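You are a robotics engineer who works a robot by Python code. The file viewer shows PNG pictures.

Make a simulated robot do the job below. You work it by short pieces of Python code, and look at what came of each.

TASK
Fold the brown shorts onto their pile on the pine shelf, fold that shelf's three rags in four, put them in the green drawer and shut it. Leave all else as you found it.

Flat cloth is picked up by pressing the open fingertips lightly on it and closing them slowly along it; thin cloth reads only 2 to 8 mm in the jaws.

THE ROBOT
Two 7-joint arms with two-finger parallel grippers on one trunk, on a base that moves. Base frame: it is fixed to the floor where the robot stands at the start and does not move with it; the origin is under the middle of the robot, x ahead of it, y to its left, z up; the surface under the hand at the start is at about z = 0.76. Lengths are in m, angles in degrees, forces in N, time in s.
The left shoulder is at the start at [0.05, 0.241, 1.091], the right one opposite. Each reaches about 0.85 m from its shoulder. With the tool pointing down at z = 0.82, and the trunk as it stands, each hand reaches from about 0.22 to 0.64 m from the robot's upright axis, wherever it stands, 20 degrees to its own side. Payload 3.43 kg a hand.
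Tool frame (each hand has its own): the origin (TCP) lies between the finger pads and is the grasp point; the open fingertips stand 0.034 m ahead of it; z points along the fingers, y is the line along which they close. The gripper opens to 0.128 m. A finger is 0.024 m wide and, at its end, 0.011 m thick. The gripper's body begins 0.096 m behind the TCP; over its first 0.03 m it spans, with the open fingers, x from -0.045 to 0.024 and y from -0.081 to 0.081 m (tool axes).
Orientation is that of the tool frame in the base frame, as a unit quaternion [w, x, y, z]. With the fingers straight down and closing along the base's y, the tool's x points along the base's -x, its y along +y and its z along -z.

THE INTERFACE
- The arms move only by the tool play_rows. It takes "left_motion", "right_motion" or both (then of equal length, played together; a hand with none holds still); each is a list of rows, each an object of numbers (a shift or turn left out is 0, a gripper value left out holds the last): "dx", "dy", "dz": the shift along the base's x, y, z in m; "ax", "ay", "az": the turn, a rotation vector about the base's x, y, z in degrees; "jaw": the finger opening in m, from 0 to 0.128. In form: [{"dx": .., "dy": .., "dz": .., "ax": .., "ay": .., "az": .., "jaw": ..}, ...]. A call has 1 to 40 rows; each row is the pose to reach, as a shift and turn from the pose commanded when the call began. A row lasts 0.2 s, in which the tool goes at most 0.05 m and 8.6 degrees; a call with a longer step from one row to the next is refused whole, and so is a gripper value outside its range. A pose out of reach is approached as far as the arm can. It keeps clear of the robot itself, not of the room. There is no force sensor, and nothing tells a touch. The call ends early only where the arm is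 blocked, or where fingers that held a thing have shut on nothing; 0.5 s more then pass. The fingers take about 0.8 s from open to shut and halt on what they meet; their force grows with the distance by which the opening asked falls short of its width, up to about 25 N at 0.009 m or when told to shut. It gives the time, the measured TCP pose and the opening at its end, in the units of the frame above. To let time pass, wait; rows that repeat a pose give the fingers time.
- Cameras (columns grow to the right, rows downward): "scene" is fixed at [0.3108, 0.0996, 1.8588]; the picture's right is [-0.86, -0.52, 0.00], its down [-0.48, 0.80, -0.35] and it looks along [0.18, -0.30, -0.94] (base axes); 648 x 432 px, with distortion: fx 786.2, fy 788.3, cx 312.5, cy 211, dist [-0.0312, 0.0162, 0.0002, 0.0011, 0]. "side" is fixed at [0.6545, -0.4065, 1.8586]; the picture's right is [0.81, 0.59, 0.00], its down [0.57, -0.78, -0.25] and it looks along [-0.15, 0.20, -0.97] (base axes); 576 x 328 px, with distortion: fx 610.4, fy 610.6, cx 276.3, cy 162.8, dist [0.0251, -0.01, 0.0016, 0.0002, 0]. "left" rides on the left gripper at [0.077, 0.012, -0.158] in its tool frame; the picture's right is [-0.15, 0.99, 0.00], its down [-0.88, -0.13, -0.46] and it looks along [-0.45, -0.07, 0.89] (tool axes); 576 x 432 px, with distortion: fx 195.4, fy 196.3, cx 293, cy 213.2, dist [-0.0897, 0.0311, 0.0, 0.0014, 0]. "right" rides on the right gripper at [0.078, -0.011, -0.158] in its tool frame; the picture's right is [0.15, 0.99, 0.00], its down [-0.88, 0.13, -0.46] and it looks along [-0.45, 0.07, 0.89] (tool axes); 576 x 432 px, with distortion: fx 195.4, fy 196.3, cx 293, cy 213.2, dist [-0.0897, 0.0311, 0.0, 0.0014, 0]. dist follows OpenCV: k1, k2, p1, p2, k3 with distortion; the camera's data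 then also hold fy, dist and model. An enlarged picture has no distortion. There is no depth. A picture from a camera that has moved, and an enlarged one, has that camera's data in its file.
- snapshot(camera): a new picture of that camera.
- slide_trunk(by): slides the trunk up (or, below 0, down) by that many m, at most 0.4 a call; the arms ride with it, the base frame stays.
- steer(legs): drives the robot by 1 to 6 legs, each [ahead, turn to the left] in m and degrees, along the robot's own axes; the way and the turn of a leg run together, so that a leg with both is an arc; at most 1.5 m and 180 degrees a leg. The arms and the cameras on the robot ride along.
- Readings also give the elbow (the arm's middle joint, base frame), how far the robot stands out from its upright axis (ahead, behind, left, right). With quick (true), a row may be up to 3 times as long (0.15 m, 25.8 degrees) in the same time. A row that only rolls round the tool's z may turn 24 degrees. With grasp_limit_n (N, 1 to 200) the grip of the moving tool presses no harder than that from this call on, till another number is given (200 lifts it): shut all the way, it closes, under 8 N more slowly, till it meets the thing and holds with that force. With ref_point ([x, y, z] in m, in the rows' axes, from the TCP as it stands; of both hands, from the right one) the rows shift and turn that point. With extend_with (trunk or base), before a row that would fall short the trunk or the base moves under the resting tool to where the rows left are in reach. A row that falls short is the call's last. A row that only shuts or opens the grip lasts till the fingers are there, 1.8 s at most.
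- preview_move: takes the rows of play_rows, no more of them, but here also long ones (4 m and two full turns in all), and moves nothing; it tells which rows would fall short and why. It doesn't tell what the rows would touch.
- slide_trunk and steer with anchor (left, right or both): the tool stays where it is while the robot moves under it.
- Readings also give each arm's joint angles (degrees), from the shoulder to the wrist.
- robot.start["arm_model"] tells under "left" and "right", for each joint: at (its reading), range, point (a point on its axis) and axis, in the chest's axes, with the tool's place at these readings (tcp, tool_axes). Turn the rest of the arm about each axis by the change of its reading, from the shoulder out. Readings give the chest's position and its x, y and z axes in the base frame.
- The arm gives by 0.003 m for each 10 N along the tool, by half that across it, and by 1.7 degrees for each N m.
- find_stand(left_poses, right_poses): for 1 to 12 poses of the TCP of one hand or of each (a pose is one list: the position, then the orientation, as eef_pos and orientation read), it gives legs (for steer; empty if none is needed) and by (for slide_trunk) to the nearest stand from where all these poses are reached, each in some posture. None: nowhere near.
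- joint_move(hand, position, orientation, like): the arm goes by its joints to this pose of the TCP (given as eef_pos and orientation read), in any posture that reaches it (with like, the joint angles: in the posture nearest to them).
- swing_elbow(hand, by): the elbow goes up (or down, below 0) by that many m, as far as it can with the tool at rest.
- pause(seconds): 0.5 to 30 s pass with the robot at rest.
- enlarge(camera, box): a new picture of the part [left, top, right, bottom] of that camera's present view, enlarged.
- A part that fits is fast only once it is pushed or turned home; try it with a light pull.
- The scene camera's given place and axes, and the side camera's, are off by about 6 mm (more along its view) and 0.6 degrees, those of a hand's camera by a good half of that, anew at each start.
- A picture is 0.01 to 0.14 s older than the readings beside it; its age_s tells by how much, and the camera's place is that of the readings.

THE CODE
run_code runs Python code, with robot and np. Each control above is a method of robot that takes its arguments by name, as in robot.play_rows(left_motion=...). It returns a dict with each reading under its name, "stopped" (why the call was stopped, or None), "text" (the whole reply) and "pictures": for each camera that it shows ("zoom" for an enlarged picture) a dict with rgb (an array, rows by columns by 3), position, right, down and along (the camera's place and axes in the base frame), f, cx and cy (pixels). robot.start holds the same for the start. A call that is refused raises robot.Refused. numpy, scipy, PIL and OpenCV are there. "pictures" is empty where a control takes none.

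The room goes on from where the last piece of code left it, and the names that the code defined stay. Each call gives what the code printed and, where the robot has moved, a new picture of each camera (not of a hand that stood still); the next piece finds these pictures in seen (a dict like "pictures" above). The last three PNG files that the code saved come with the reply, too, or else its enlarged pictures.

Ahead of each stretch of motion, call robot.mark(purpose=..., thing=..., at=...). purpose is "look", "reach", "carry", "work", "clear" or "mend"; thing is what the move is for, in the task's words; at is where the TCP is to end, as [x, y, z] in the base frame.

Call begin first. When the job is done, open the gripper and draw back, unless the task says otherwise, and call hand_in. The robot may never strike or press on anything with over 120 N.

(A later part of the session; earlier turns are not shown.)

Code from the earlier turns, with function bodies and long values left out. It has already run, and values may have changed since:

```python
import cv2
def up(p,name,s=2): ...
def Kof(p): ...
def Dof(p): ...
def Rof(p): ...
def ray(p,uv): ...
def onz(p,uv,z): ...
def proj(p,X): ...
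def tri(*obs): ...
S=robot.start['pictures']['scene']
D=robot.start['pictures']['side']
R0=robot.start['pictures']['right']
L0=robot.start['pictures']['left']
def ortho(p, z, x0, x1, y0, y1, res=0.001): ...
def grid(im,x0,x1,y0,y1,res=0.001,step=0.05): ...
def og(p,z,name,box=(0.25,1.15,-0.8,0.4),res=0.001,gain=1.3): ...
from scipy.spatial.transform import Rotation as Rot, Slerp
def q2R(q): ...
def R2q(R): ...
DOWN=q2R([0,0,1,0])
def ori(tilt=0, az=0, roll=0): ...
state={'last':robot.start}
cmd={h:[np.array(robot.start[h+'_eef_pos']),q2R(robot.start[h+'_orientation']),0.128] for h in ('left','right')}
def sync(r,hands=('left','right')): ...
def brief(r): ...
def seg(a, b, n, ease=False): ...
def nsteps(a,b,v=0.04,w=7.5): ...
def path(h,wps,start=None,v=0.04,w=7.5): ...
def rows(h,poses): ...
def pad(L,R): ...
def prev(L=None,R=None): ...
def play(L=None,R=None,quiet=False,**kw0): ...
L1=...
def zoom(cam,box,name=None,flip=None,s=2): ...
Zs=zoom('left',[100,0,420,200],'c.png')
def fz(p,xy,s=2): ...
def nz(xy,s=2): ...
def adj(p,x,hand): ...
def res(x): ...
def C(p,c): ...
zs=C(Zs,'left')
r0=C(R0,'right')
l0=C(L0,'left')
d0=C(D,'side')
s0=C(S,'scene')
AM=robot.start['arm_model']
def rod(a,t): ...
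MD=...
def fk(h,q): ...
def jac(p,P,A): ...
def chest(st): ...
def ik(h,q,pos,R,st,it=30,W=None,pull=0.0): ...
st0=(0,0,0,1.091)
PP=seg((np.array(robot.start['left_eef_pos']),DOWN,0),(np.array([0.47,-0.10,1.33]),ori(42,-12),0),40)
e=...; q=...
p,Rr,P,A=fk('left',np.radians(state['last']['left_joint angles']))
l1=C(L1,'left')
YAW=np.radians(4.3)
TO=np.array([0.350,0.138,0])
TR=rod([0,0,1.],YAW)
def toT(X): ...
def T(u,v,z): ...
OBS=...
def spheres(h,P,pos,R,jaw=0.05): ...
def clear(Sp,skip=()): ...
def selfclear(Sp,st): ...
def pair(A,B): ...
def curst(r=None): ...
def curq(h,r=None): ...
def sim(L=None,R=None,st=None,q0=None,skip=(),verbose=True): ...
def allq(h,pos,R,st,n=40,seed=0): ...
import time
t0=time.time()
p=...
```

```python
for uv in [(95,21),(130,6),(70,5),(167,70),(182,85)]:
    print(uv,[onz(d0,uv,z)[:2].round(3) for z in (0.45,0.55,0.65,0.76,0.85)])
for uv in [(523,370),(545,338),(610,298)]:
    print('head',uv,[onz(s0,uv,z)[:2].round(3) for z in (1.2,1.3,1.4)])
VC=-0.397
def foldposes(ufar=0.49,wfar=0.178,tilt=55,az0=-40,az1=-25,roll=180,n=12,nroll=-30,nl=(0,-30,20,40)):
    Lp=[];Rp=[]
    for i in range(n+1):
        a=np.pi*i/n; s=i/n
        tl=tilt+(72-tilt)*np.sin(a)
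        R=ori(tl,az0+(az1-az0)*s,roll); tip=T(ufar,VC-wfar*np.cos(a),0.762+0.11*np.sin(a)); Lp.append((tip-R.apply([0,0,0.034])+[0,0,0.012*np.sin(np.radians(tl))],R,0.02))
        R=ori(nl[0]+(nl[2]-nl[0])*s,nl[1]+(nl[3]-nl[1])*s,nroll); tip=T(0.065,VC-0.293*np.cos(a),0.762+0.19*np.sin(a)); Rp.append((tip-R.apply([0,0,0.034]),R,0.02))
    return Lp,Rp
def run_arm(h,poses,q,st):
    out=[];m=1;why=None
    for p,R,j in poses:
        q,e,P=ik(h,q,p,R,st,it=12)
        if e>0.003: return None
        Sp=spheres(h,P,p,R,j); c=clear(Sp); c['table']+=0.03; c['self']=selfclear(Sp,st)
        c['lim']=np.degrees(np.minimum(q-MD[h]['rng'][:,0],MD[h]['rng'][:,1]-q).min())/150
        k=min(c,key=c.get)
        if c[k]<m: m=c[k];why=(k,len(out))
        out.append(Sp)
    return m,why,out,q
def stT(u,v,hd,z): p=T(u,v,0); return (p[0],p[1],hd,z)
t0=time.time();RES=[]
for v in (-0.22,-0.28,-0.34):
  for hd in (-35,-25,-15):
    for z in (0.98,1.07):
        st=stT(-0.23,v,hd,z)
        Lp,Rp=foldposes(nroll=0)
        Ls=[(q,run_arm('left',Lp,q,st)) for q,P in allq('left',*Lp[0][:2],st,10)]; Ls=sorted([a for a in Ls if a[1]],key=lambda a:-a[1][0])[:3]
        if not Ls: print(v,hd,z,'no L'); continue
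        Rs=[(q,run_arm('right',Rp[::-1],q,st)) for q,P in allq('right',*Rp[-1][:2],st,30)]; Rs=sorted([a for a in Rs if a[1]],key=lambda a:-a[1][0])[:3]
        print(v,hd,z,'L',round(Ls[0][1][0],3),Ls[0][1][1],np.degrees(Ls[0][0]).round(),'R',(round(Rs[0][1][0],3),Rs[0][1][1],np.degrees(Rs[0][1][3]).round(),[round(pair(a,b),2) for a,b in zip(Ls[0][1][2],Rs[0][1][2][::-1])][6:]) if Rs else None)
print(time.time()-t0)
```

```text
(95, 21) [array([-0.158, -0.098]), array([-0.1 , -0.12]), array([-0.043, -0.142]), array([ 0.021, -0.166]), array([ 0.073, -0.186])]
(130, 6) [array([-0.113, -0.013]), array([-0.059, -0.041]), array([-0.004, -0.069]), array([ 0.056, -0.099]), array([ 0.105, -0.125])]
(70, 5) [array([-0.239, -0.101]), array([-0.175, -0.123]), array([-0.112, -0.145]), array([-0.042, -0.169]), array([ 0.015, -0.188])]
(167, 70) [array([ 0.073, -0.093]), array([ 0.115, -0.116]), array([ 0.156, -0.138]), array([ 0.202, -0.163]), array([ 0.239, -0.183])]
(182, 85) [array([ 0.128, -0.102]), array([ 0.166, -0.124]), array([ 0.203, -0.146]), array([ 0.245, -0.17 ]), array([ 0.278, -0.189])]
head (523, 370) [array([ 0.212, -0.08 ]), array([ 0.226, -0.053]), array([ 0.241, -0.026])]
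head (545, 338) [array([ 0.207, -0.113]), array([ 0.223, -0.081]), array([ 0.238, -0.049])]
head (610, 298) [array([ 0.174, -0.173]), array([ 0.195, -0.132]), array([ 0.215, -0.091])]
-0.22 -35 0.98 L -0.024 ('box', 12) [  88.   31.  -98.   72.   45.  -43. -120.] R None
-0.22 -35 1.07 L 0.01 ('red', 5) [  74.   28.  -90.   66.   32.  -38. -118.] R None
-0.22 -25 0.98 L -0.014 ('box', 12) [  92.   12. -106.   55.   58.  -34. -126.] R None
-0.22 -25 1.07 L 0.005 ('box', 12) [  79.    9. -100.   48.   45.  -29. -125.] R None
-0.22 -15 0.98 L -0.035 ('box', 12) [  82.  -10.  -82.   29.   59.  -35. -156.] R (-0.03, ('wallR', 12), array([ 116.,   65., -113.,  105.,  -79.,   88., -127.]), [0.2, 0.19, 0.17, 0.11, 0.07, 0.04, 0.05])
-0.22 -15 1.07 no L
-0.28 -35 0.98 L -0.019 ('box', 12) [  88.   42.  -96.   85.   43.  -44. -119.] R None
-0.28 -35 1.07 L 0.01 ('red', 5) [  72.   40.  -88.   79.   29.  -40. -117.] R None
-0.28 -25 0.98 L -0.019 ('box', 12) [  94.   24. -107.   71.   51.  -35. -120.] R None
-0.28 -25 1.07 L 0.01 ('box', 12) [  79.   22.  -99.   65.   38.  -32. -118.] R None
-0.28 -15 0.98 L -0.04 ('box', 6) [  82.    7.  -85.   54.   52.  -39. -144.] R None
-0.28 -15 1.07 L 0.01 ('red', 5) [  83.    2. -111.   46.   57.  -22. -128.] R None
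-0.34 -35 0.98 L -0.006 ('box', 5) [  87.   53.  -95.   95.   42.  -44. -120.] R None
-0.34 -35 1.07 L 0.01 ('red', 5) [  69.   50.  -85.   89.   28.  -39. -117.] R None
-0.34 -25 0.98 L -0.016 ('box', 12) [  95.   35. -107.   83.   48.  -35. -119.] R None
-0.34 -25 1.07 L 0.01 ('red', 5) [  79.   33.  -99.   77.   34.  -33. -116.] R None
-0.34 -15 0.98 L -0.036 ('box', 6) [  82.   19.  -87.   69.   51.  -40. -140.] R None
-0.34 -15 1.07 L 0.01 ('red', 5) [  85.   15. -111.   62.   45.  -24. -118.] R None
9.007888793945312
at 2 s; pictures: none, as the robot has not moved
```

```python
def spheres(h,P,pos,R,jaw=0.05):
    out=[]
    for s in np.linspace(0.3,1,5): out.append((*(P[1]+(P[3]-P[1])*s),0.056))
    for s in np.linspace(0.17,0.85,5): out.append((*(P[3]+(P[5]-P[3])*s),0.043))
    out.append((*P[5],0.053))
    M=R.as_matrix()
    for l,r in [((0,0,-0.18),0.045),((0,0.055,-0.125),0.033),((0,-0.055,-0.125),0.033),((-0.02,0,-0.12),0.03),((0.078,0,-0.165),0.028),((0,jaw/2+0.01,-0.06),0.016),((0,-jaw/2-0.01,-0.06),0.016)]:
        out.append((*(pos+M@np.array(l)),r))
    return np.array(out)
OBS['red']=([0.25,-0.47,1.066],[0.43,-0.33,1.18])
def tcp(tip,R):
    # TCP such that the lowest edge of the fingertips is at tip
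    M=R.as_matrix(); return np.array(tip)-M[:,2]*0.034+np.array([0,0,0.010*abs(M[2,0])])
def foldposes(ufar=0.48,wfar=0.172,t0=60,t1=52,az0=-38,az1=-15,n=12,psi0=-86,psi1=-86,lean1=10,hf=0.08):
    Lp=[];Rp=[]
    for i in range(n+1):
        s=min(1,i/(n*0.72)); a=np.pi*s
        tl=t0+(t1-t0)*s+10*np.sin(a)
        R=ori(tl,az0+(az1-az0)*s,180); Lp.append((tcp(T(ufar,VC-wfar*np.cos(a),0.762+hf*np.sin(a)),R),R,0.02))
        s=i/n; a=np.pi*s
        psi=psi0+(psi1-psi0)*s
        R=ori(lean1*s,94,psi-94); Rp.append((tcp(T(0.078,VC-0.293*np.cos(a),0.762+0.19*np.sin(a)),R),R,0.02))
    return Lp,Rp
t0=time.time()
for v in (-0.2,-0.23,-0.26):
  for hd in (-20,-15,-10):
    for z in (1.0,1.05):
        st=stT(-0.225,v,hd,z)
        Lp,Rp=foldposes()
        Ls=[(q,run_arm('left',Lp,q,st)) for q,P in allq('left',*Lp[0][:2],st,16)]; Ls=sorted([a for a in Ls if a[1]],key=lambda a:-a[1][0])[:3]
        if not Ls: print(v,hd,z,'no L'); continue
        Rs=[(q,run_arm('right',Rp,q,st)) for q,P in allq('right',*Rp[0][:2],st,50)]; Rs=sorted([a for a in Rs if a[1]],key=lambda a:-a[1][0])[:3]
        print(v,hd,z,'L',round(Ls[0][1][0],3),Ls[0][1][1],np.degrees(Ls[0][0]).round(),'R',(round(Rs[0][1][0],3),Rs[0][1][1],np.degrees(Rs[0][0]).round(),np.degrees(Rs[0][1][3]).round(),[round(pair(a,b),2) for a,b in zip(Ls[0][1][2],Rs[0][1][2])][6:]) if Rs else None)
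print(time.time()-t0)
```

```text
-0.2 -20 1.0 L -0.003 ('box', 9) [  82.    2.  -94.   49.   38.  -35. -121.] R (0.001, ('wallR', 0), array([ 109.,   56., -110.,   96.,  -80.,   85.,  -76.]), array([ 117.,  -21., -102.,   90.,  -60.,   60.,  -12.]), [0.21, 0.18, 0.15, 0.11, 0.08, 0.05, 0.04])
-0.2 -20 1.05 L 0.004 ('box', 9) [  75.   -1.  -91.   43.   31.  -31. -121.] R (0.002, ('wallR', 2), array([  63.,   54.,  -56.,   97., -105.,  103.,  -77.]), array([ 89., -19., -93.,  90., -90.,  77.,  -5.]), [0.21, 0.18, 0.15, 0.11, 0.07, 0.05, 0.05])
-0.2 -15 1.0 L 0.008 ('box', 9) [  82.   -9.  -97.   36.   48.  -29. -130.] R (-0.008, ('wallR', 1), array([ 64.,  62., -51., 101., -99., 108., -75.]), array([105., -15., -95.,  94., -75.,  70.,  -3.]), [0.21, 0.18, 0.15, 0.11, 0.08, 0.06, 0.05])
-0.2 -15 1.05 L 0.027 ('shelf', 4) [  79.  -14. -107.   27.   52.  -21. -127.] R (-0.006, ('wallR', 2), array([  49.,   58.,  -38.,  102., -108.,  108.,  -78.]), array([ 90., -15., -93.,  94., -90.,  77.,  -1.]), [0.21, 0.18, 0.15, 0.11, 0.08, 0.05, 0.06])
-0.2 -10 1.0 no L
-0.2 -10 1.05 no L
-0.23 -20 1.0 L -0.003 ('box', 9) [  82.    9.  -94.   59.   35.  -37. -118.] R None
-0.23 -20 1.05 L 0.003 ('box', 4) [  75.    7.  -91.   54.   28.  -34. -118.] R None
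-0.23 -15 1.0 L 0.004 ('box', 9) [  83.   -1.  -98.   49.   42.  -32. -122.] R (-0.036, ('wallR', 1), array([ 65.,  60., -52., 106., -98., 108., -69.]), array([101., -20., -92.,  88., -79.,  75.,  -2.]), [0.21, 0.18, 0.15, 0.11, 0.08, 0.04, 0.04])
-0.23 -15 1.05 L 0.032 ('shelf', 4) [  81.   -4. -108.   43.   40.  -25. -113.] R (-0.034, ('wallR', 2), array([  51.,   57.,  -42.,  106., -107.,  107.,  -71.]), array([ 88., -20., -92.,  88., -92.,  79.,  -1.]), [0.21, 0.18, 0.15, 0.11, 0.06, 0.04, 0.05])
-0.23 -10 1.0 L 0.017 ('box', 9) [  84.  -11. -102.   36.   53.  -26. -132.] R (-0.039, ('wallR', 1), array([ 50.,  65., -35., 110., -99., 112., -68.]), array([103., -15., -94.,  92., -78.,  73.,   2.]), [0.21, 0.18, 0.15, 0.11, 0.08, 0.05, 0.05])
-0.23 -10 1.05 L 0.034 ('shelf', 4) [  81.  -17. -117.   27.   61.  -18. -127.] R (-0.036, ('wallR', 2), array([  37.,   62.,  -27.,  111., -107.,  110.,  -71.]), array([ 88., -15., -93.,  92., -92.,  78.,   3.]), [0.21, 0.18, 0.15, 0.11, 0.06, 0.04, 0.06])
-0.26 -20 1.0 L -0.002 ('box', 9) [  82.   15.  -95.   67.   33.  -38. -116.] R None
-0.26 -20 1.05 L 0.004 ('box', 4) [  74.   14.  -91.   63.   26.  -36. -116.] R None
-0.26 -15 1.0 L 0.004 ('box', 9) [  84.    6.  -98.   58.   38.  -34. -118.] R None
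-0.26 -15 1.05 L 0.035 ('shelf', 4) [  83.    3. -109.   54.   34.  -27. -106.] R None
-0.26 -10 1.0 L 0.031 ('box', 9) [  88.   -4. -110.   49. -131.   26.   62.] R (-0.056, ('wallR', 0), array([ 89.,  72., -83., 114., -88.,  96., -61.]), array([103., -21., -93.,  86., -78.,  73.,   1.]), [0.21, 0.18, 0.15, 0.11, 0.07, 0.03, 0.03])
-0.26 -10 1.05 L 0.036 ('red', 4) [  84.   -8. -117.   43.   45.  -20. -109.] R (-0.056, ('wallR', 0), array([ 83.,  72., -85., 114., -93.,  89., -62.]), array([ 94., -21., -96.,  86., -86.,  72.,   2.]), [0.21, 0.18, 0.15, 0.1, 0.05, 0.03, 0.05])
15.61989140510559
at 2 s; pictures: none, as the robot has not moved
```

```python
def foldposes(ufar=0.478,wfar=0.172,t0=58,t1=52,az0=-38,az1=-15,n=12,lean0=-22,lean1=8,hf=0.07,lag=0.85):
    Lp=[];Rp=[]
    for i in range(n+1):
        s=min(1,i/(n*lag)); a=np.pi*s
        tl=t0+(t1-t0)*s+10*np.sin(a)
        R=ori(tl,az0+(az1-az0)*s,180); Lp.append((tcp(T(ufar,VC-wfar*np.cos(a),0.762+hf*np.sin(a)),R),R,0.02))
        s=i/n; a=np.pi*s
        R=ori(lean0+(lean1-lean0)*s,94.3,180); Rp.append((tcp(T(0.075,VC-0.296*np.cos(a),0.762+0.19*np.sin(a)),R),R,0.02))
    return Lp,Rp
for u,v,hd,z in [(-0.22,-0.2,-16,1.091),(-0.21,-0.2,-16,1.091),(-0.21,-0.21,-15,1.091),(-0.22,-0.2,-16,1.05),(-0.22,-0.22,-14,1.06)]:
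    st=stT(u,v,hd,z); Lp,Rp=foldposes()
    Ls=[(q,run_arm('left',Lp,q,st)) for q,P in allq('left',*Lp[0][:2],st,50)]; Ls=sorted([a for a in Ls if a[1]],key=lambda a:-a[1][0])
    Rs=[(q,run_arm('right',Rp,q,st)) for q,P in allq('right',*Rp[0][:2],st,60)]; Rs=sorted([a for a in Rs if a[1]],key=lambda a:-a[1][0])
    print(u,v,hd,z)
    for a in Ls[:4]: print('  L',round(a[1][0],3),a[1][1],np.degrees(a[0]).round(),np.degrees(a[1][3]).round())
    for a in Rs[:4]: print('  R',round(a[1][0],3),a[1][1],np.degrees(a[0]).round(),np.degrees(a[1][3]).round(),[round(pair(x,y),2) for x,y in zip(Ls[0][1][2],a[1][2])][8:] if Ls else '')
```

```text
-0.22 -0.2 -16 1.091
  L 0.022 ('box', 10) [  72.  -15.  -93.   20.   44.  -21. -136.] [ 73.  44. -96.  98.  21. -55. -98.]
  L 0.012 ('shelf', 5) [  74.  -16. -106.   20.   54.  -19. -132.] [  86.   42. -114.   98.   23.  -51.  -86.]
  L -0.003 ('box', 5) [  70.  -16.  -82.   20.   37.  -22. -141.] [  63.   44.  -82.   98.   19.  -58. -106.]
  L -0.022 ('box', 5) [  68.  -16.  -76.   20.   33.  -23. -143.] [  57.   43.  -74.   98.   18.  -59. -112.]
  R 0.002 ('wallR', 2) [  57.   56.  -64.  113. -127.  106.  -62.] [ 86. -18. -98.  91. -94.  75.  -0.] [0.12, 0.09, 0.06, 0.04, 0.06]
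  R -0.001 ('wallR', 2) [  66.   58.  -75.  113. -122.  102.  -59.] [ 84. -18. -97.  91. -95.  77.  -1.] [0.12, 0.09, 0.06, 0.04, 0.06]
-0.21 -0.2 -16 1.091
  L 0.019 ('shelf', 5) [  74.  -12. -103.   28.   42.  -23. -123.] [  80.   44. -106.  100.   21.  -55.  -90.]
  L 0.017 ('box', 11) [  71.  -12.  -91.   28.   35.  -25. -129.] [ 70.  45. -92. 100.  20. -57. -99.]
  L -0.008 ('box', 5) [  69.  -12.  -82.   28.   30.  -26. -133.] [  61.   45.  -80.  100.   18.  -59. -106.]
  L -0.032 ('box', 5) [  67.  -13.  -75.   28.   26.  -27. -137.] [  54.   43.  -71.  100.   17.  -61. -112.]
  R -0.001 ('wallR', 2) [  57.   58.  -64.  115. -126.  106.  -61.] [ 86. -18. -99.  93. -94.  75.   2.] [0.12, 0.09, 0.05, 0.04, 0.06]
  R -0.003 ('wallR', 2) [  65.   60.  -74.  115. -122.  102.  -58.] [ 85. -18. -98.  93. -95.  76.   1.] [0.12, 0.09, 0.05, 0.04, 0.06]
-0.21 -0.21 -15 1.091
  L 0.018 ('box', 11) [  71.  -11.  -92.   31.   35.  -25. -127.] [  70.   45.  -92.  100.   20.  -56. -100.]
  L -0.009 ('box', 5) [  69.  -11.  -83.   31.   30.  -27. -133.] [  61.   45.  -80.  100.   19.  -58. -107.]
  L -0.056 ('box', 6) [  63.  -12.  -65.   31.   20.  -29. -143.] [  44.   40.  -57.  100.   15.  -62. -123.]
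  R -0.01 ('wallR', 2) [  56.   58.  -64.  117. -126.  106.  -59.] [ 86. -19. -98.  92. -95.  75.   2.] [0.12, 0.09, 0.05, 0.04, 0.06]
  R -0.013 ('wallR', 1) [  66.   60.  -76.  117. -122.  102.  -56.] [ 86. -19. -98.  92. -95.  75.   2.] [0.12, 0.09, 0.05, 0.04, 0.06]
  R -0.016 ('wallR', 1) [  81.   61.  -94.  117. -117.   95.  -52.] [ 85. -19. -98.  92. -95.  76.   2.] [0.12, 0.09, 0.05, 0.04, 0.06]
-0.22 -0.2 -16 1.05
  L 0.017 ('box', 11) [  77.  -10.  -95.   32.   44.  -28. -130.] [ 81.  46. -99. 101.  27. -57. -99.]
  L 0.013 ('shelf', 11) [  89.  -16. -139.   32. -107.   16.   68.] [ 113.   30. -144.  101. -152.   42.  117.]
  L 0.012 ('shelf', 6) [  88.  -15. -137.   32. -109.   17.   68.] [ 113.   30. -144.  101. -152.   42.  117.]
  L -0.026 ('box', 5) [  72.  -10.  -81.   32.   35.  -30. -137.] [  66.   46.  -79.  101.   24.  -62. -110.]
  R -0.002 ('wallR', 1) [  74.   59.  -77.  114. -116.  104.  -59.] [ 97. -18. -98.  92. -84.  72.  -1.] [0.12, 0.1, 0.06, 0.04, 0.05]
-0.22 -0.22 -14 1.06
  L 0.02 ('shelf', 5) [  81.  -10. -111.   35.   51.  -23. -120.] [  92.   43. -116.  101.   27.  -50.  -89.]
  L 0.02 ('box', 11) [  76.   -9.  -97.   35.   43.  -27. -128.] [  79.   46.  -98.  101.   26.  -54. -100.]
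  L -0.021 ('box', 5) [  72.   -9.  -83.   35.   35.  -30. -136.] [  65.   46.  -80.  101.   24.  -59. -111.]
  L -0.056 ('box', 6) [  66.  -10.  -65.   35.   25.  -33. -146.] [  49.   41.  -58.  101.   20.  -64. -125.]
  R -0.022 ('wallR', 1) [  61.   58.  -64.  118. -121.  110.  -57.] [ 94. -20. -98.  90. -86.  73.   1.] [0.12, 0.08, 0.04, 0.03, 0.05]
  R -0.022 ('wallR', 1) [  72.   60.  -77.  118. -117.  105.  -54.] [ 95. -20. -98.  90. -86.  72.   1.] [0.12, 0.08, 0.04, 0.03, 0.05]
at 2 s; pictures: none, as the robot has not moved
```

```python
def nullwalk(h,q0,pos,R,st,step=0.1,N=40):
    out=[(0,q0)]; rng=MD[h]['rng']
    p,Rr,P,A=fk(h,q0); n0=np.linalg.svd(jac(p,P,A))[2][-1]
    for sg in (1,-1):
        q=q0.copy(); n=n0*sg
        for k in range(1,N):
            p,Rr,P,A=fk(h,q); m=np.linalg.svd(jac(p,P,A))[2][-1]; n=m*np.sign(m@n)
            q2=q+n*step
            if (q2<rng[:,0]+0.04).any() or (q2>rng[:,1]-0.04).any(): break
            q,e,_=ik(h,q2,pos,R,st)
            if e>0.002: break
            out.append((k*sg,q))
    return [q for k,q in sorted(out,key=lambda a:a[0])]
def best(h,poses,st,qseed,show=3):
    q,e,_=ik(h,np.radians(qseed),*poses[0][:2],st,it=80)
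    if e>0.002: print('  ',h,'no ik',e); return None
    rs=[(q,run_arm(h,poses,q,st)) for q in nullwalk(h,q,*poses[0][:2],st)]
    rs=sorted([a for a in rs if a[1]],key=lambda a:-a[1][0])
    for a in rs[:show]: print('  ',h,round(a[1][0],3),a[1][1],np.degrees(a[0]).round(),np.degrees(a[1][3]).round())
    return rs[0] if rs else None
for u,v,hd,z in [(-0.22,-0.17,-19,1.091),(-0.22,-0.185,-17,1.091),(-0.22,-0.185,-17,1.04),(-0.21,-0.17,-17,1.04),(-0.22,-0.2,-15,1.04)]:
  for lean0 in (0,-15):
    st=stT(u,v,hd,z); Lp,Rp=foldposes(lean0=lean0,lean1=15,ufar=0.47)
    print(u,v,hd,z,lean0)
    if lean0==0: a=best('left',Lp,st,[78,-12,-100,28,-135,23,55],1)
    b=best('right',Rp,st,[90,56,-90,105,-100,90,-60],2)
    if a and b: print('   pair',[round(pair(x,y),2) for x,y in zip(a[1][2],b[1][2])][8:])
```

```text
-0.22 -0.17 -19 1.091 0
   right 0.032 ('lim', 12) [ 115.   53. -137.   93.  -75.   63.  -83.] [ 113.  -18. -117.   99.  -67.   39.  -10.]
   right 0.029 ('lim', 2) [  56.   57.  -53.   93. -108.   98.  -84.] [  75.   -8.  -91.   99. -103.   78.   -6.]
-0.22 -0.17 -19 1.091 -15
   right 0.036 ('lim', 12) [ 113.   51. -133.  103.  -96.   70.  -63.] [ 112.  -18. -117.   99.  -68.   41.   -9.]
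   right 0.036 ('wallR', 0) [ 110.   53. -129.  103.  -98.   72.  -63.] [ 109.  -16. -115.   99.  -72.   43.   -8.]
-0.22 -0.185 -17 1.091 0
   right 0.02 ('lim', 12) [ 119.   55. -142.   98.  -76.   62.  -80.] [ 115.  -20. -119.   99.  -64.   37.   -9.]
   right 0.017 ('wallR', 0) [ 117.   57. -138.   98.  -78.   64.  -79.] [ 112.  -19. -117.   99.  -68.   40.   -7.]
-0.22 -0.185 -17 1.091 -15
   right 0.022 ('lim', 12) [ 116.   52. -137.  107.  -96.   69.  -59.] [ 114.  -20. -118.   99.  -65.   38.   -8.]
   right 0.021 ('wallR', 1) [ 113.   54. -133.  107.  -97.   71.  -59.] [ 112.  -18. -117.   99.  -69.   41.   -7.]
-0.22 -0.185 -17 1.04 0
   left 0.022 ('shelf', 5) [  81.  -11. -105.   33. -131.   27.   56.] [  92.   43. -111.  103. -151.   56.   90.]
   right 0.025 ('lim', 0) [ 128.   55. -143.   99.  -71.   67.  -81.] [ 124.  -18. -115.  100.  -52.   39.  -16.]
   right 0.018 ('wallR', 0) [ 123.   58. -135.   99.  -75.   72.  -80.] [ 127.  -20. -117.  100.  -47.   37.  -18.]
   pair [0.13, 0.1, 0.07, 0.06, 0.05]
-0.22 -0.185 -17 1.04 -15
   right 0.029 ('wallR', 0) [ 125.   53. -138.  108.  -90.   73.  -62.] [ 125.  -18. -115.  100.  -51.   39.  -16.]
   right 0.024 ('wallR', 0) [ 122.   54. -134.  108.  -92.   75.  -62.] [ 122.  -17. -114.  100.  -55.   41.  -13.]
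   pair [0.12, 0.09, 0.07, 0.06, 0.05]
-0.21 -0.17 -17 1.04 0
   left 0.023 ('lim', 6) [  79.  -14. -100.   29. -132.   28.   53.] [  88.   42. -107.  104. -151.   60.   89.]
   right 0.03 ('lim', 12) [ 126.   59. -140.   98.  -74.   71.  -83.] [ 130.  -18. -119.  104.  -44.   33.  -20.]
   right 0.03 ('wallR', 0) [ 123.   61. -136.   98.  -76.   73.  -83.] [ 128.  -17. -117.  104.  -48.   35.  -17.]
   pair [0.13, 0.1, 0.07, 0.06, 0.05]
-0.21 -0.17 -17 1.04 -15
   right 0.038 ('wallR', 0) [ 125.   56. -138.  109.  -91.   74.  -65.] [ 126.  -16. -116.  104.  -52.   37.  -15.]
   right 0.034 ('wallR', 0) [ 123.   58. -135.  109.  -93.   76.  -65.] [ 124.  -15. -115.  104.  -56.   39.  -12.]
   pair [0.12, 0.09, 0.07, 0.06, 0.05]
-0.22 -0.2 -15 1.04 0
   left 0.024 ('lim', 6) [  81.  -11. -105.   35. -131.   27.   56.] [  91.   43. -110.  103. -150.   55.   88.]
   right 0.005 ('wallR', 0) [ 129.   59. -143.  103.  -74.   69.  -77.] [ 124.  -19. -115.   99.  -53.   39.  -13.]
   right 0.002 ('wallR', 0) [ 127.   60. -139.  103.  -76.   71.  -77.] [ 129.  -21. -118.   99.  -44.   35.  -18.]
   pair [0.13, 0.1, 0.07, 0.06, 0.05]
-0.22 -0.2 -15 1.04 -15
   right 0.015 ('wallR', 0) [ 128.   53. -142.  112.  -90.   72.  -59.] [ 127.  -20. -117.   99.  -48.   37.  -16.]
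   right 0.01 ('wallR', 0) [ 126.   55. -138.  112.  -91.   74.  -59.] [ 125.  -19. -115.   99.  -52.   39.  -13.]
   pair [0.12, 0.09, 0.07, 0.06, 0.05]
at 2 s; pictures: none, as the robot has not moved
```

```python
stA=stT(-0.21,-0.17,-17,1.041); print(stA)
Lp,Rp=foldposes(lean0=-10,lean1=15,ufar=0.475)
aL=best('left',Lp,stA,[78,-12,-100,28,-135,23,55],3); aR=best('right',Rp,stA,[90,56,-90,105,-100,90,-60],3)
RL=Lp[0][1]; RR=Rp[0][1]
readyL=(tcp(T(0.30,-0.43,0.86),RL),RL,0.06); readyR=(tcp(T(0.075,-0.64,0.87),RR),RR,0.06)
qA,_=sim(L=seg(Lp[0],readyL,10),R=seg(Rp[0],readyR,10),st=stA,q0={'left':aL[0],'right':aR[0]})
stB=(0,0,0,1.041)
def fkw(h,q,st):
    c,Rc=chest(st); p,Rm,P,_=fk(h,q); return Rc@p+c,Rot.from_matrix(Rc@Rm),P@Rc.T+c
def jsim(h,q1,st,q0=None,other=None):
    q0=curq(h) if q0 is None else q0; w={}
    for s in np.linspace(0,1,21):
        p,R,P=fkw(h,q0+(q1-q0)*s,st); Sp=spheres(h,P,p,R,0.128); c=clear(Sp); c['self']=selfclear(Sp,st); c['z']=p[2]-0.794
        if other is not None: c['pair']=pair(Sp,other)
        for k,v in c.items(): w[k]=min(w.get(k,9),round(v,3))
    print(h,'end',p,{k:v for k,v in w.items() if v<0.12})
    return Sp
SpR=jsim('right',qA['right'],stB); SpL=jsim('left',qA['left'],stB,other=SpR)
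for s in np.linspace(0,1,7):
    st=(stA[0]*max(0,2*s-1),stA[1]*max(0,2*s-1),-17*min(1,2*s),1.041)
    print([{k:round(v,2) for k,v in clear(spheres(h,*[fkw(h,qA[h],st)[i] for i in (2,0,1)])).items() if v<0.07} for h in qA])
```

```text
(np.float64(0.1533375055202014), np.float64(-0.047267005332798484), -17, 1.041)
   left 0.023 ('shelf', 5) [  79.  -16. -100.   25. -130.   27.   49.] [  89.   42. -108.  103. -151.   59.   89.]
   left 0.018 ('box', 10) [  70.  -17.  -61.   25. -158.   32.   34.] [  85.   42. -103.  103. -152.   60.   86.]
   left 0.017 ('box', 10) [  74.  -16.  -83.   25. -142.   30.   43.] [  84.   42. -102.  103. -152.   61.   86.]
   right 0.035 ('lim', 12) [ 128.   56. -141.  106.  -85.   71.  -71.] [ 129.  -18. -118.  104.  -47.   34.  -18.]
   right 0.034 ('wallR', 0) [ 125.   58. -138.  106.  -87.   73.  -71.] [ 127.  -17. -117.  104.  -51.   36.  -15.]
   right 0.031 ('wallR', 0) [ 122.   60. -134.  106.  -88.   75.  -70.] [ 124.  -16. -115.  104.  -55.   38.  -13.]
{'l.shelf': (0.003, 9), 'l.red': (0.017, 8), 'l.pile': (0.037, 9), 'r.lim': (6.07, 0), 'r.wallR': (0.039, 0)} n 10
  q {'left': array([  94.,   19.,  -99.,  112., -149.,   70.,   88.]), 'right': array([ 140.,   53., -135.,  109.,  -74.,   83.,  -67.])}
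right end [ 0.4341 -0.3289  0.9052] {'wallR': 0.075, 'z': np.float64(0.059)}
left end [ 0.5427 -0.0466  0.8865] {'shelf': 0.03, 'box': 0.094, 'red': 0.104, 'pile': 0.052, 'self': 0.045, 'z': np.float64(0.092), 'pair': 0.106}
[{}, {}]
[{}, {}]
[{}, {}]
[{}, {}]
[{}, {}]
[{'shelf': 0.05, 'red': 0.07}, {}]
[{'shelf': 0.0, 'red': 0.02, 'pile': 0.04}, {'wallR': 0.06}]
at 2 s; pictures: none, as the robot has not moved
```

```python
def track(h,poses,q,st,every=1):
    for i,(p,R,j) in enumerate(poses):
        q,e,P=ik(h,q,p,R,st); Sp=spheres(h,P,p,R,j)
        if i%every==0 or i==len(poses)-1: print(i,'el',toT(P[3]).round(2),'wr',toT(P[5]).round(2),np.degrees(q).round(),{k:round(v,3) for k,v in clear(Sp).items() if v<0.06 and k!='table'},round(e,4))
    return q
track('left',Lp,aL[0],stA)
for t0_,t1_,a1,hf in [(60,60,-15,0.06),(60,60,-5,0.06),(60,60,-28,0.06),(62,62,5,0.06)]:
  for st in (stA,stT(-0.22,-0.185,-17,1.02),stT(-0.21,-0.17,-17,1.0)):
    Lp,Rp=foldposes(lean0=-10,lean1=15,ufar=0.475,t0=t0_,t1=t1_,az1=a1,hf=hf); print(t0_,t1_,a1,np.round(st,3)); best('left',Lp,st,[78,-12,-100,28,-135,23,55],1)
```

```text
0 el [ 0.15 -0.16  0.98] wr [ 0.31 -0.41  0.91] [  79.  -16. -100.   25. -130.   27.   49.] {} 0.0001
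1 el [ 0.17 -0.14  0.99] wr [ 0.3  -0.41  0.93] [  82.  -11. -103.   37. -140.   32.   65.] {} 0.0
2 el [ 0.19 -0.11  1.01] wr [ 0.29 -0.39  0.94] [  84.   -4. -103.   50. -149.   38.   77.] {} 0.0
3 el [ 0.21 -0.07  1.02] wr [ 0.28 -0.36  0.94] [  86.    4. -103.   64. -155.   44.   84.] {'shelf': 0.046, 'box': 0.058, 'red': 0.054} 0.0
4 el [ 0.23 -0.03  1.02] wr [ 0.27 -0.32  0.95] [  88.   12. -103.   76. -158.   50.   88.] {'shelf': 0.032, 'box': 0.052, 'red': 0.046} 0.0
5 el [0.23 0.01 1.03] wr [ 0.27 -0.28  0.95] [  89.   21. -104.   87. -160.   54.   90.] {'shelf': 0.023, 'box': 0.048, 'red': 0.042, 'pile': 0.057} 0.0001
6 el [0.23 0.06 1.03] wr [ 0.26 -0.23  0.96] [  89.   29. -104.   95. -160.   57.   91.] {'shelf': 0.033, 'box': 0.052, 'red': 0.058} 0.0
7 el [0.23 0.09 1.03] wr [ 0.26 -0.2   0.95] [  90.   35. -105.  101. -160.   58.   91.] {'shelf': 0.049, 'box': 0.043} 0.0
8 el [0.22 0.12 1.03] wr [ 0.26 -0.17  0.95] [  90.   40. -106.  104. -158.   58.   90.] {'shelf': 0.055, 'box': 0.038} 0.0
9 el [0.22 0.13 1.03] wr [ 0.27 -0.15  0.95] [  90.   43. -107.  105. -155.   58.   90.] {'shelf': 0.06, 'box': 0.029} 0.0
10 el [0.22 0.13 1.03] wr [ 0.27 -0.15  0.94] [  89.   42. -108.  103. -152.   59.   89.] {'box': 0.025} 0.0
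11 el [0.22 0.13 1.03] wr [ 0.27 -0.15  0.94] [  89.   42. -108.  103. -151.   59.   89.] {'box': 0.025} 0.0
12 el [0.22 0.13 1.03] wr [ 0.27 -0.15  0.94] [  89.   42. -108.  103. -151.   59.   89.] {'box': 0.025} 0.0
60 60 -15 [  0.153  -0.047 -17.      1.041]
60 60 -15 [  0.144  -0.063 -17.      1.02 ]
60 60 -15 [  0.153  -0.047 -17.      1.   ]
60 60 -5 [  0.153  -0.047 -17.      1.041]
   left 0.004 ('shelf', 11) [  88.  -20. -144.   28. -106.   16.   73.] [ 110.   18. -145.  102. -151.   61.  133.]
60 60 -5 [  0.144  -0.063 -17.      1.02 ]
   left 0.015 ('lim', 9) [  92.  -15. -139.   36. -113.   18.   76.] [ 113.   22. -144.  104. -151.   59.  130.]
60 60 -5 [  0.153  -0.047 -17.      1.   ]
   left 0.018 ('shelf', 6) [  79.  -11.  -87.   35. -143.   34.   50.] [  99.   33. -119.  105. -154.   71.  109.]
60 60 -28 [  0.153  -0.047 -17.      1.041]
60 60 -28 [  0.144  -0.063 -17.      1.02 ]
60 60 -28 [  0.153  -0.047 -17.      1.   ]
62 62 5 [  0.153  -0.047 -17.      1.041]
   left 0.006 ('shelf', 11) [  87.  -19. -141.   31. -122.   17.   85.] [ 108.   11. -143.   97. -142.   70.  136.]
62 62 5 [  0.144  -0.063 -17.      1.02 ]
   left 0.014 ('lim', 9) [  93.  -16. -144.   38. -124.   16.   92.] [ 112.   14. -144.   99. -141.   68.  134.]
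62 62 5 [  0.153  -0.047 -17.      1.   ]
   left 0.02 ('lim', 6) [  79.  -10.  -92.   37. -145.   32.   58.] [  96.   26. -116.  100. -151.   82.  113.]
at 2 s; pictures: none, as the robot has not moved
```

```python
def run2(h,items,q,verbose=False):
    m=1;why=None;out=[]
    for i,((p,R,j),st) in enumerate(items):
        q,e,P=ik(h,q,p,R,st,it=15)
        Sp=spheres(h,P,p,R,j); c=clear(Sp); c['table']+=0.04; c['self']=selfclear(Sp,st); c['lim']=np.degrees(np.minimum(q-MD[h]['rng'][:,0],MD[h]['rng'][:,1]-q).min())/120; c['err']=1 if e<0.003 else -e
        k=min(c,key=c.get)
        if c[k]<m: m=c[k];why=(k,i)
        out.append(Sp)
        if verbose: print(i,'el',toT(P[3]).round(2),'wr',toT(P[5]).round(2),np.degrees(q).round(),{k:round(v,3) for k,v in c.items() if v<0.06})
    return m,why,out,q
def items(P,k,u,v,h0,h1,z):
    return [(p,stT(u,v,h0,z)) for p in P[:k+1]]+[(P[k],stT(u,v,hd,z)) for hd in np.linspace(h0,h1,4)[1:]]+[(p,stT(u,v,h1,z)) for p in P[k+1:]]
for (u,v,h0,z) in [(-0.21,-0.17,-17,1.041),(-0.22,-0.17,-20,1.041),(-0.22,-0.17,-20,1.091),(-0.22,-0.17,-20,1.0)]:
  for k in (4,5):
    Lp,Rp=foldposes(lean0=-10,lean1=10,ufar=0.475,t0=58,t1=55,az1=-15,hf=0.065,lag=0.92)
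    o=[]
    for h,P,seed in (('left',Lp,[78,-12,-100,28,-135,23,55]),('right',Rp,[110,56,-120,105,-90,80,-65])):
        st=stT(u,v,h0,z); q,e,_=ik(h,np.radians(seed),*P[0][:2],st,it=200)
        rs=sorted([(run2(h,items(P,k,u,v,h0,4,z),qq),qq) for qq in nullwalk(h,q,*P[0][:2],st)],key=lambda a:-a[0][0]); o.append(rs[0])
        print((u,v,h0,z),k,h,round(e,4),round(rs[0][0][0],3),rs[0][0][1],np.degrees(rs[0][1]).round())
    print('   pair',[round(pair(x,y),2) for x,y in zip(o[0][0][2],o[1][0][2])][9:])
```

```text
(-0.21, -0.17, -17, 1.041) 4 left 0.0001 -0.014 ('err', 7) [  86.  -19. -134.   25. -102.   20.   57.]
(-0.21, -0.17, -17, 1.041) 4 right 0.0 0.024 ('wallR', 7) [ 127.   57. -141.  106.  -85.   71.  -71.]
   pair [0.17, 0.15, 0.12, 0.09, 0.07, 0.04, 0.04]
(-0.21, -0.17, -17, 1.041) 5 left 0.0001 0.018 ('shelf', 5) [  80.  -16. -104.   25. -126.   26.   50.]
(-0.21, -0.17, -17, 1.041) 5 right 0.0 0.037 ('self', 11) [ 127.   57. -141.  106.  -85.   71.  -71.]
   pair [0.17, 0.15, 0.12, 0.09, 0.07, 0.04, 0.05]
(-0.22, -0.17, -20, 1.041) 4 left 0.0001 -0.02 ('err', 7) [  89.  -15. -138.   31. -105.   19.   67.]
(-0.22, -0.17, -20, 1.041) 4 right 0.0 0.026 ('lim', 7) [ 124.   49. -139.  100.  -82.   68.  -72.]
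   pair [0.17, 0.15, 0.12, 0.09, 0.07, 0.04, 0.04]
(-0.22, -0.17, -20, 1.041) 5 left 0.0001 0.017 ('lim', 5) [  67.  -12.  -57.   31. -161.   35.   34.]
(-0.22, -0.17, -20, 1.041) 5 right 0.0 0.046 ('self', 11) [ 124.   49. -139.  100.  -82.   68.  -72.]
   pair [0.17, 0.15, 0.12, 0.09, 0.06, 0.04, 0.04]
(-0.22, -0.17, -20, 1.091) 4 left 0.0002 -0.036 ('err', 7) [  73.  -19. -103.   10. -122.   19.   41.]
(-0.22, -0.17, -20, 1.091) 4 right 0.0 0.022 ('wallR', 7) [ 118.   47. -141.   99.  -85.   62.  -70.]
   pair [0.17, 0.15, 0.12, 0.08, 0.05, 0.03, 0.05]
(-0.22, -0.17, -20, 1.091) 5 left 0.0002 0.007 ('shelf', 4) [  69.  -20.  -63.   10. -154.   21.   32.]
(-0.22, -0.17, -20, 1.091) 5 right 0.0 0.044 ('wallR', 8) [ 118.   47. -141.   99.  -85.   62.  -70.]
   pair [0.17, 0.15, 0.12, 0.08, 0.05, 0.03, 0.05]
(-0.22, -0.17, -20, 1.0) 4 left 0.0 -0.028 ('err', 7) [  97.  -15. -144.   37.  -96.   18.   68.]
(-0.22, -0.17, -20, 1.0) 4 right 0.0 0.023 ('lim', 7) [ 93.  59. -88. 100. -97.  97. -74.]
   pair [0.17, 0.15, 0.12, 0.09, 0.07, 0.04, 0.04]
(-0.22, -0.17, -20, 1.0) 5 left 0.0 0.025 ('lim', 8) [  95.  -13. -136.   37. -103.   21.   66.]
(-0.22, -0.17, -20, 1.0) 5 right 0.0 0.038 ('self', 11) [ 121.   54. -126.  100.  -84.   80.  -73.]
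   pair [0.17, 0.15, 0.12, 0.09, 0.05, 0.03, 0.04]
at 2 s; pictures: none, as the robot has not moved
```

```python
def spheres(h,P,pos,R,jaw=0.05):
    out=[]
    for s,r in zip(np.linspace(0.3,1,5),(0.055,0.055,0.055,0.058,0.07)): out.append((*(P[1]+(P[3]-P[1])*s),r))
    for s,r in zip(np.linspace(0.17,0.85,5),(0.055,0.048,0.043,0.04,0.04)): out.append((*(P[3]+(P[5]-P[3])*s),r))
    out.append((*P[5],0.053))
    M=R.as_matrix()
    for l,r in [((0,0,-0.18),0.045),((0,0.055,-0.125),0.033),((0,-0.055,-0.125),0.033),((-0.02,0,-0.12),0.03),((0.078,0,-0.165),0.028),((0,jaw/2+0.01,-0.06),0.016),((0,-jaw/2-0.01,-0.06),0.016)]:
        out.append((*(pos+M@np.array(l)),r))
    return np.array(out)
def run2(h,items,q,verbose=False):
    m=1;why=None;out=[]
    for i,((p,R,j),st) in enumerate(items):
        q,e,P=ik(h,q,p,R,st,it=15)
        Sp=spheres(h,P,p,R,j); c=clear(Sp); c['table']+=0.05; c['self']=selfclear(Sp,st)+0.01; c['lim']=np.degrees(np.minimum(q-MD[h]['rng'][:,0],MD[h]['rng'][:,1]-q).min())/70; c['err']=1 if e<0.003 else -e
        k=min(c,key=c.get)
        if c[k]<m: m=c[k];why=(k,i)
        out.append(Sp)
        if verbose: print(i,'el',toT(P[3]).round(2),'wr',toT(P[5]).round(2),np.degrees(q).round(),{k:round(v,3) for k,v in c.items() if v<0.06})
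    return m,why,out,q
t0=time.time();RES=[]
for u in (-0.22,-0.25):
 for v in (-0.16,-0.2):
  for h0 in (-18,-24):
   for z in (0.99,1.04):
    for k,h1 in ((5,-4),(12,h0)):
     for az1 in (-15,-28):
      Lp,Rp=foldposes(lean0=-10,lean1=10,ufar=0.47,t0=60,t1=58,az0=-42,az1=az1,hf=0.06,lag=0.92); o=[]
      for h,P,seed in (('left',Lp,[85,-12,-120,28,-120,23,55]),('right',Rp,[110,56,-120,105,-90,80,-65])):
        st=stT(u,v,h0,z); q,e,_=ik(h,np.radians(seed),*P[0][:2],st,it=100)
        if e>0.002: break
        rs=sorted([(run2(h,items(P,k,u,v,h0,h1,z),qq),qq) for qq in nullwalk(h,q,*P[0][:2],st,step=0.17)],key=lambda a:-a[0][0]); o.append(rs[0])
        if rs[0][0][0]<0.015: break
      if len(o)==2: RES.append((min(o[0][0][0],o[1][0][0]),(u,v,h0,z,k,h1,az1),[(round(a[0][0],3),a[0][1],np.degrees(a[1]).round()) for a in o],round(min(pair(x,y) for x,y in zip(o[0][0][2],o[1][0][2])),3)))
RES.sort(key=lambda a:-a[0])
for a in RES[:12]: print(a[1:])
print(time.time()-t0)
```

```text
((-0.25, -0.2, -18, 0.99, 5, -4, -15), [(0.03, ('shelf', 5), array([  92.,   -6., -124.,   38., -107.,   18.,   52.])), (0.028, ('wallR', 0), array([ 132.,   43., -143.,  100.,  -72.,   70.,  -72.]))], 0.033)
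((-0.25, -0.2, -24, 0.99, 5, -4, -15), [(0.019, ('box', 15), array([  95.,    7., -121.,   53., -128.,   22.,   71.])), (0.048, ('wallR', 0), array([ 128.,   33., -140.,   93.,  -68.,   68.,  -76.]))], 0.035)
((-0.25, -0.16, -24, 0.99, 5, -4, -15), [(0.018, ('shelf', 5), array([  90.,   -3., -117.,   36., -114.,   22.,   53.])), (0.07, ('wallR', 0), array([ 124.,   38., -135.,   87.,  -72.,   72.,  -81.]))], 0.036)
((-0.25, -0.16, -24, 0.99, 12, -24, -15), [(0.018, ('shelf', 5), array([  90.,   -3., -117.,   36., -114.,   22.,   53.])), (0.049, ('self', 11), array([ 120.,   40., -129.,   87.,  -76.,   76.,  -80.]))], 0.04)
21.338722944259644
at 2 s; pictures: none, as the robot has not moved
```

```python
t0=time.time();RES=[]
for u in (-0.25,-0.28):
 for v in (-0.2,-0.23):
  for h0 in (-19,-22):
   for z in (0.96,0.99):
    for k,h1 in ((5,0),(12,h0)):
     for az1 in (-8,-18):
      Lp,Rp=foldposes(lean0=-8,lean1=10,ufar=0.47,t0=60,t1=58,az0=-40,az1=az1,hf=0.06,lag=0.92); o=[]
      for h,P,seed in (('left',Lp,[85,-12,-120,28,-120,23,55]),('right',Rp,[110,56,-120,105,-90,80,-65])):
        st=stT(u,v,h0,z); q,e,_=ik(h,np.radians(seed),*P[0][:2],st,it=100)
        if e>0.002: break
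        rs=sorted([(run2(h,items(P,k,u,v,h0,h1,z),qq),qq) for qq in nullwalk(h,q,*P[0][:2],st,step=0.15)],key=lambda a:-a[0][0]); o.append(rs[0])
        if rs[0][0][0]<0.02: break
      if len(o)==2: RES.append((min(o[0][0][0],o[1][0][0]),(u,v,h0,z,k,h1,az1),[(round(a[0][0],3),a[0][1],np.degrees(a[1]).round()) for a in o],round(min(pair(x,y) for x,y in zip(o[0][0][2],o[1][0][2])),3)))
RES.sort(key=lambda a:-a[0])
for a in RES[:14]: print(a[1:])
print(time.time()-t0)
```

```text
((-0.28, -0.2, -22, 0.96, 5, 0, -8), [(np.float64(0.052), ('lim', 1), array([  99.,   -5., -140.,   38.,  -85.,   14.,   48.])), (0.059, ('self', 15), array([ 130.,   31., -141.,   85.,  -60.,   71.,  -82.]))], -0.023)
((-0.28, -0.2, -19, 0.96, 5, 0, -8), [(0.063, ('red', 5), array([  92.,   -8., -122.,   26.,  -86.,   20.,   30.])), (0.049, ('wallR', 0), array([ 132.,   36., -143.,   89.,  -62.,   71.,  -79.]))], -0.021)
((-0.28, -0.2, -22, 0.96, 5, 0, -18), [(0.047, ('box', 13), array([  99.,   -5., -140.,   38.,  -85.,   14.,   48.])), (0.059, ('self', 15), array([ 130.,   31., -141.,   85.,  -60.,   71.,  -82.]))], 0.003)
((-0.28, -0.2, -19, 0.96, 5, 0, -18), [(0.047, ('box', 13), array([  93.,   -9., -127.,   26.,  -80.,   19.,   29.])), (0.049, ('wallR', 0), array([ 132.,   36., -143.,   89.,  -62.,   71.,  -79.]))], 0.003)
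((-0.28, -0.2, -22, 0.99, 5, 0, -8), [(0.046, ('shelf', 5), array([  95.,   -6., -142.,   35.,  -88.,   12.,   51.])), (0.056, ('wallR', 0), array([ 127.,   31., -142.,   86.,  -62.,   67.,  -80.]))], -0.014)
((-0.28, -0.2, -19, 0.99, 5, 0, -8), [(0.058, ('shelf', 5), array([  90.,  -12., -138.,   22.,  -66.,   15.,   24.])), (0.046, ('wallR', 0), array([ 129.,   36., -144.,   90.,  -64.,   68.,  -78.]))], -0.016)
((-0.28, -0.2, -19, 0.99, 5, 0, -18), [(0.048, ('box', 13), array([  91.,  -13., -143.,   22.,  -59.,   14.,   22.])), (0.046, ('wallR', 0), array([ 129.,   36., -144.,   90.,  -64.,   68.,  -78.]))], 0.008)
((-0.28, -0.2, -22, 0.99, 5, 0, -18), [(0.042, ('shelf', 5), array([  95.,   -6., -142.,   35.,  -88.,   12.,   51.])), (0.056, ('wallR', 0), array([ 127.,   31., -142.,   86.,  -62.,   67.,  -80.]))], 0.01)
((-0.25, -0.2, -19, 0.96, 5, 0, -8), [(0.04, ('shelf', 5), array([ 102.,   -9., -142.,   44.,  -98.,   15.,   65.])), (0.037, ('wallR', 0), array([ 136.,   41., -143.,   96.,  -66.,   72.,  -77.]))], 0.001)
((-0.28, -0.23, -22, 0.96, 5, 0, -8), [(0.049, ('shelf', 5), array([ 103.,    2., -139.,   50., -107.,   14.,   68.])), (0.036, ('wallR', 0), array([ 131.,   29., -140.,   89.,  -60.,   70.,  -77.]))], -0.012)
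((-0.28, -0.23, -22, 0.96, 5, 0, -18), [(0.039, ('box', 12), array([ 103.,    2., -139.,   50., -107.,   14.,   68.])), (0.036, ('wallR', 0), array([ 131.,   29., -140.,   89.,  -60.,   70.,  -77.]))], 0.007)
((-0.25, -0.2, -19, 0.96, 5, 0, -18), [(0.033, ('shelf', 5), array([ 102.,   -9., -142.,   44.,  -98.,   15.,   65.])), (0.037, ('wallR', 0), array([ 136.,   41., -143.,   96.,  -66.,   72.,  -77.]))], 0.022)
((-0.28, -0.23, -22, 0.99, 5, 0, -8), [(0.042, ('box', 13), array([  98.,    3., -133.,   48., -117.,   15.,   71.])), (0.033, ('wallR', 0), array([ 128.,   29., -141.,   90.,  -62.,   67.,  -75.]))], -0.001)
((-0.25, -0.2, -19, 0.99, 5, 0, -8), [(0.031, ('shelf', 5), array([  99.,  -10., -144.,   41., -104.,   13.,   71.])), (0.034, ('wallR', 0), array([ 133.,   41., -144.,   97.,  -68.,   68.,  -75.]))], 0.004)
32.199557065963745
at 2 s; pictures: none, as the robot has not moved
```

```python
stA=stT(-0.28,-0.2,-20,0.981); print(stA)
Lp,Rp=foldposes(lean0=-8,lean1=10,ufar=0.475,t0=60,t1=58,az0=-40,az1=-20,hf=0.06,lag=0.85)
qg={}
for h,P,seed in (('left',Lp,[92,-8,-122,26,-86,20,30]),('right',Rp,[125,36,-135,89,-66,75,-79])):
    q,e,_=ik(h,np.radians(seed),*P[0][:2],stA,it=100); qg[h]=q
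    print(h,e,np.degrees(q).round(),run2(h,items(P,5,-0.28,-0.2,-20,0,0.981),q)[:2])
def rob2w(st,p,R):
    c,Rc=chest(st); return Rc@np.array([p[0],p[1],0])+[c[0],c[1],p[2]],Rot.from_matrix(Rc)*R
RL=Lp[0][1]; RR=Rp[0][1]
readyL=(tcp(T(0.45,-0.55,0.80),RL),RL,0.055); readyR=(tcp(T(0.075,-0.68,0.82),RR),RR,0.055)
travL=(*rob2w(stA,[0.62,0.12,0.87],ori(58,-10,180)),0.055); travR=(*rob2w(stA,[0.46,-0.14,0.88],ori(-8,110,180)),0.055)
qT,_=sim(L=seg(Lp[0],readyL,3)+seg(readyL,travL,12),R=seg(Rp[0],readyR,3)+seg(readyR,travR,12),st=stA,q0=qg)
st0=curst()
SpR=jsim('right',qT['right'],st0); SpL=jsim('left',qT['left'],st0,other=SpR)
for st in [(0,0,0,0.981),(0,0,-20,0.981),(0,0,-42,0.981),(0.045,-0.04,-42,0.981),(stA[0],stA[1],-42,0.981),(stA[0],stA[1],-30,0.981),stA]:
    print([{k:round(v,2) for k,v in clear(spheres(h,*[fkw(h,qT[h],st)[i] for i in (2,0,1)])).items() if v<0.08} for h in qT])
```

```text
(np.float64(0.0857839079782331), np.float64(-0.08243107021639492), -20, 0.981)
left 0.00013241044405244026 [  89.   -8. -122.   25.  -86.   19.   29.] (0.04042613761836909, ('box', 12))
right 7.333345784521852e-07 [ 126.   37. -136.   89.  -68.   73.  -77.] (0.03690596753844527, ('wallR', 0))
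{'l.shelf': (0.046, 14), 'l.red': (0.024, 12), 'r.wallR': (0.04, 0)} n 15
  q {'left': array([ 127.,   29., -134.,  110., -138.,   43.,  102.]), 'right': array([ 135.,   21., -126.,   95.,  -55.,   79.,  -54.])}
right end [ 0.4601 -0.1401  0.9898] {'shelf': 0.11, 'wallR': 0.061, 'red': 0.102}
left end [0.6201 0.1199 0.9798] {'shelf': 0.001, 'box': 0.071, 'blueshelf': 0.071, 'pile': 0.023, 'self': 0.033, 'pair': 0.025}
[{'box': -0.02}, {}]
[{}, {}]
[{}, {}]
[{'shelf': 0.06}, {}]
[{'shelf': 0.03, 'red': 0.05, 'pile': 0.05}, {}]
[{'shelf': 0.05, 'red': 0.02, 'pile': 0.07}, {}]
[{'shelf': 0.05, 'red': 0.03, 'pile': 0.07}, {}]
at 2 s; pictures: none, as the robot has not moved
```

```python
for pl,tl,azl,pr in [([0.58,0.0,0.87],58,-22,[0.40,-0.24,0.88]),([0.55,0.02,0.86],55,-28,[0.40,-0.24,0.88]),([0.58,0.0,0.85],62,-30,[0.40,-0.26,0.88])]:
    print('---',pl)
    travL=(*rob2w(stA,pl,ori(tl,azl,180)),0.055); travR=(*rob2w(stA,pr,ori(-8,110,180)),0.055)
    qT,_=sim(L=seg(Lp[0],readyL,3)+seg(readyL,travL,12),R=seg(Rp[0],readyR,3)+seg(readyR,travR,12),st=stA,q0=qg)
    SpR=jsim('right',qT['right'],st0); SpL=jsim('left',qT['left'],st0,other=SpR)
    print([[{k:round(v,2) for k,v in clear(spheres(h,*[fkw(h,qT[h],st)[i] for i in (2,0,1)])).items() if v<0.06} for h in qT] for st in [(0,0,0,0.981),(0,0,-20,0.981),(0,0,-42,0.981),(0.045,-0.04,-42,0.981),(stA[0],stA[1],-42,0.981),(stA[0],stA[1],-30,0.981),stA]])
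```

```text
--- [0.58, 0.0, 0.87]
{'l.red': (0.031, 10), 'r.wallR': (0.04, 0)} n 15
  q {'left': array([ 125.,   18., -127.,  110., -138.,   43.,  103.]), 'right': array([ 145.,   41., -132.,  114.,  -61.,   81.,  -56.])}
right end [ 0.4001 -0.2401  0.9898] {'wallR': 0.061}
left end [ 0.5801 -0.0001  0.9798] {'shelf': 0.027, 'box': 0.106, 'pile': 0.049, 'self': 0.033, 'pair': 0.053}
[[{'box': 0.05}, {}], [{}, {}], [{}, {}], [{}, {}], [{'shelf': 0.05}, {}], [{}, {'wallR': 0.06}], [{'red': 0.05}, {'wallR': 0.05}]]
--- [0.55, 0.02, 0.86]
{'l.red': (0.036, 10), 'r.wallR': (0.04, 0)} n 15
  q {'left': array([ 127.,   24., -129.,  117., -138.,   38.,   98.]), 'right': array([ 145.,   41., -132.,  114.,  -61.,   81.,  -56.])}
right end [ 0.4001 -0.2401  0.9898] {'wallR': 0.061}
left end [0.5501 0.0199 0.9698] {'shelf': 0.032, 'box': 0.086, 'pile': 0.052, 'self': 0.033, 'pair': 0.063}
[[{'box': 0.02}, {}], [{}, {}], [{}, {}], [{}, {}], [{'shelf': 0.04, 'pile': 0.06}, {}], [{'shelf': 0.05}, {'wallR': 0.06}], [{}, {'wallR': 0.05}]]
--- [0.58, 0.0, 0.85]
{'l.red': (0.049, 10), 'r.wallR': (0.04, 0)} n 15
  q {'left': array([ 116.,   25., -124.,  112., -153.,   40.,  101.]), 'right': array([ 147.,   44., -134.,  114.,  -62.,   82.,  -58.])}
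right end [ 0.4001 -0.2601  0.9898] {'wallR': 0.061}
left end [ 0.5801 -0.0001  0.9598] {'shelf': 0.006, 'box': 0.082, 'pile': 0.026, 'self': 0.033, 'pair': 0.085}
[[{'box': 0.03}, {}], [{}, {}], [{}, {}], [{'shelf': 0.05}, {}], [{'shelf': 0.02, 'pile': 0.04}, {}], [{'shelf': 0.03, 'pile': 0.06}, {'wallR': 0.05}], [{'shelf': 0.06}, {'wallR': 0.04}]]
at 2 s; pictures: none, as the robot has not moved
```

```python
travL=(*rob2w(stA,[0.58,0.0,0.87],ori(58,-22,180)),0.055); travR=(*rob2w(stA,[0.40,-0.24,0.88],ori(-8,110,180)),0.055)
qT,_=sim(L=seg(Lp[0],readyL,3)+seg(readyL,travL,12),R=seg(Rp[0],readyR,3)+seg(readyR,travR,12),st=stA,q0=qg)
pL,RLt,_=fkw('left',qT['left'],st0); pR,RRt,_=fkw('right',qT['right'],st0)
for roll in (90,-90):
    P=path('left',[([0.48,-0.03,1.14],ori(42,-16,roll),0.09),(pL,RLt,0.055)])
    sim(L=P,q0={'left':curq('left'),'right':qT['right']})
q0=curq('left')
for s in np.linspace(0,1,11):
    p,R,P=fkw('left',q0+(qT['left']-q0)*s,st0); print(p.round(2),{k:round(v,3) for k,v in clear(spheres('left',P,p,R,0.128)).items() if v<0.08})
```

```text
{'l.red': (0.031, 10), 'r.wallR': (0.04, 0)} n 15
  q {'left': array([ 125.,   18., -127.,  110., -138.,   43.,  103.]), 'right': array([ 145.,   41., -132.,  114.,  -61.,   81.,  -56.])}
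{} n 24
  q {'left': array([  90.,   28.,  -87.,  110., -143.,   67.,   71.]), 'right': array([ 145.,   41., -132.,  114.,  -61.,   81.,  -56.])}
{'l.err': (-0.581, 25), 'l.lim': (1.146, 25), 'l.self': (-0.053, 13), 'pair': (0.043, 4)} n 26
  q {'left': array([ 127.,   30.,  -79.,  143., -111.,   91., -170.]), 'right': array([ 145.,   41., -132.,  114.,  -61.,   81.,  -56.])}
[ 0.47 -0.1   1.33] {}
[ 0.51 -0.09  1.32] {}
[ 0.54 -0.08  1.31] {}
[ 0.57 -0.06  1.3 ] {}
[ 0.59 -0.05  1.27] {}
[ 0.61 -0.05  1.24] {}
[ 0.63 -0.04  1.2 ] {}
[ 0.63 -0.03  1.16] {}
[ 0.63 -0.02  1.1 ] {'shelf': 0.047, 'pile': 0.049}
[ 0.61 -0.01  1.04] {'shelf': 0.031, 'pile': 0.058}
[ 0.58 -0.    0.98] {}
at 2 s; pictures: none, as the robot has not moved
```

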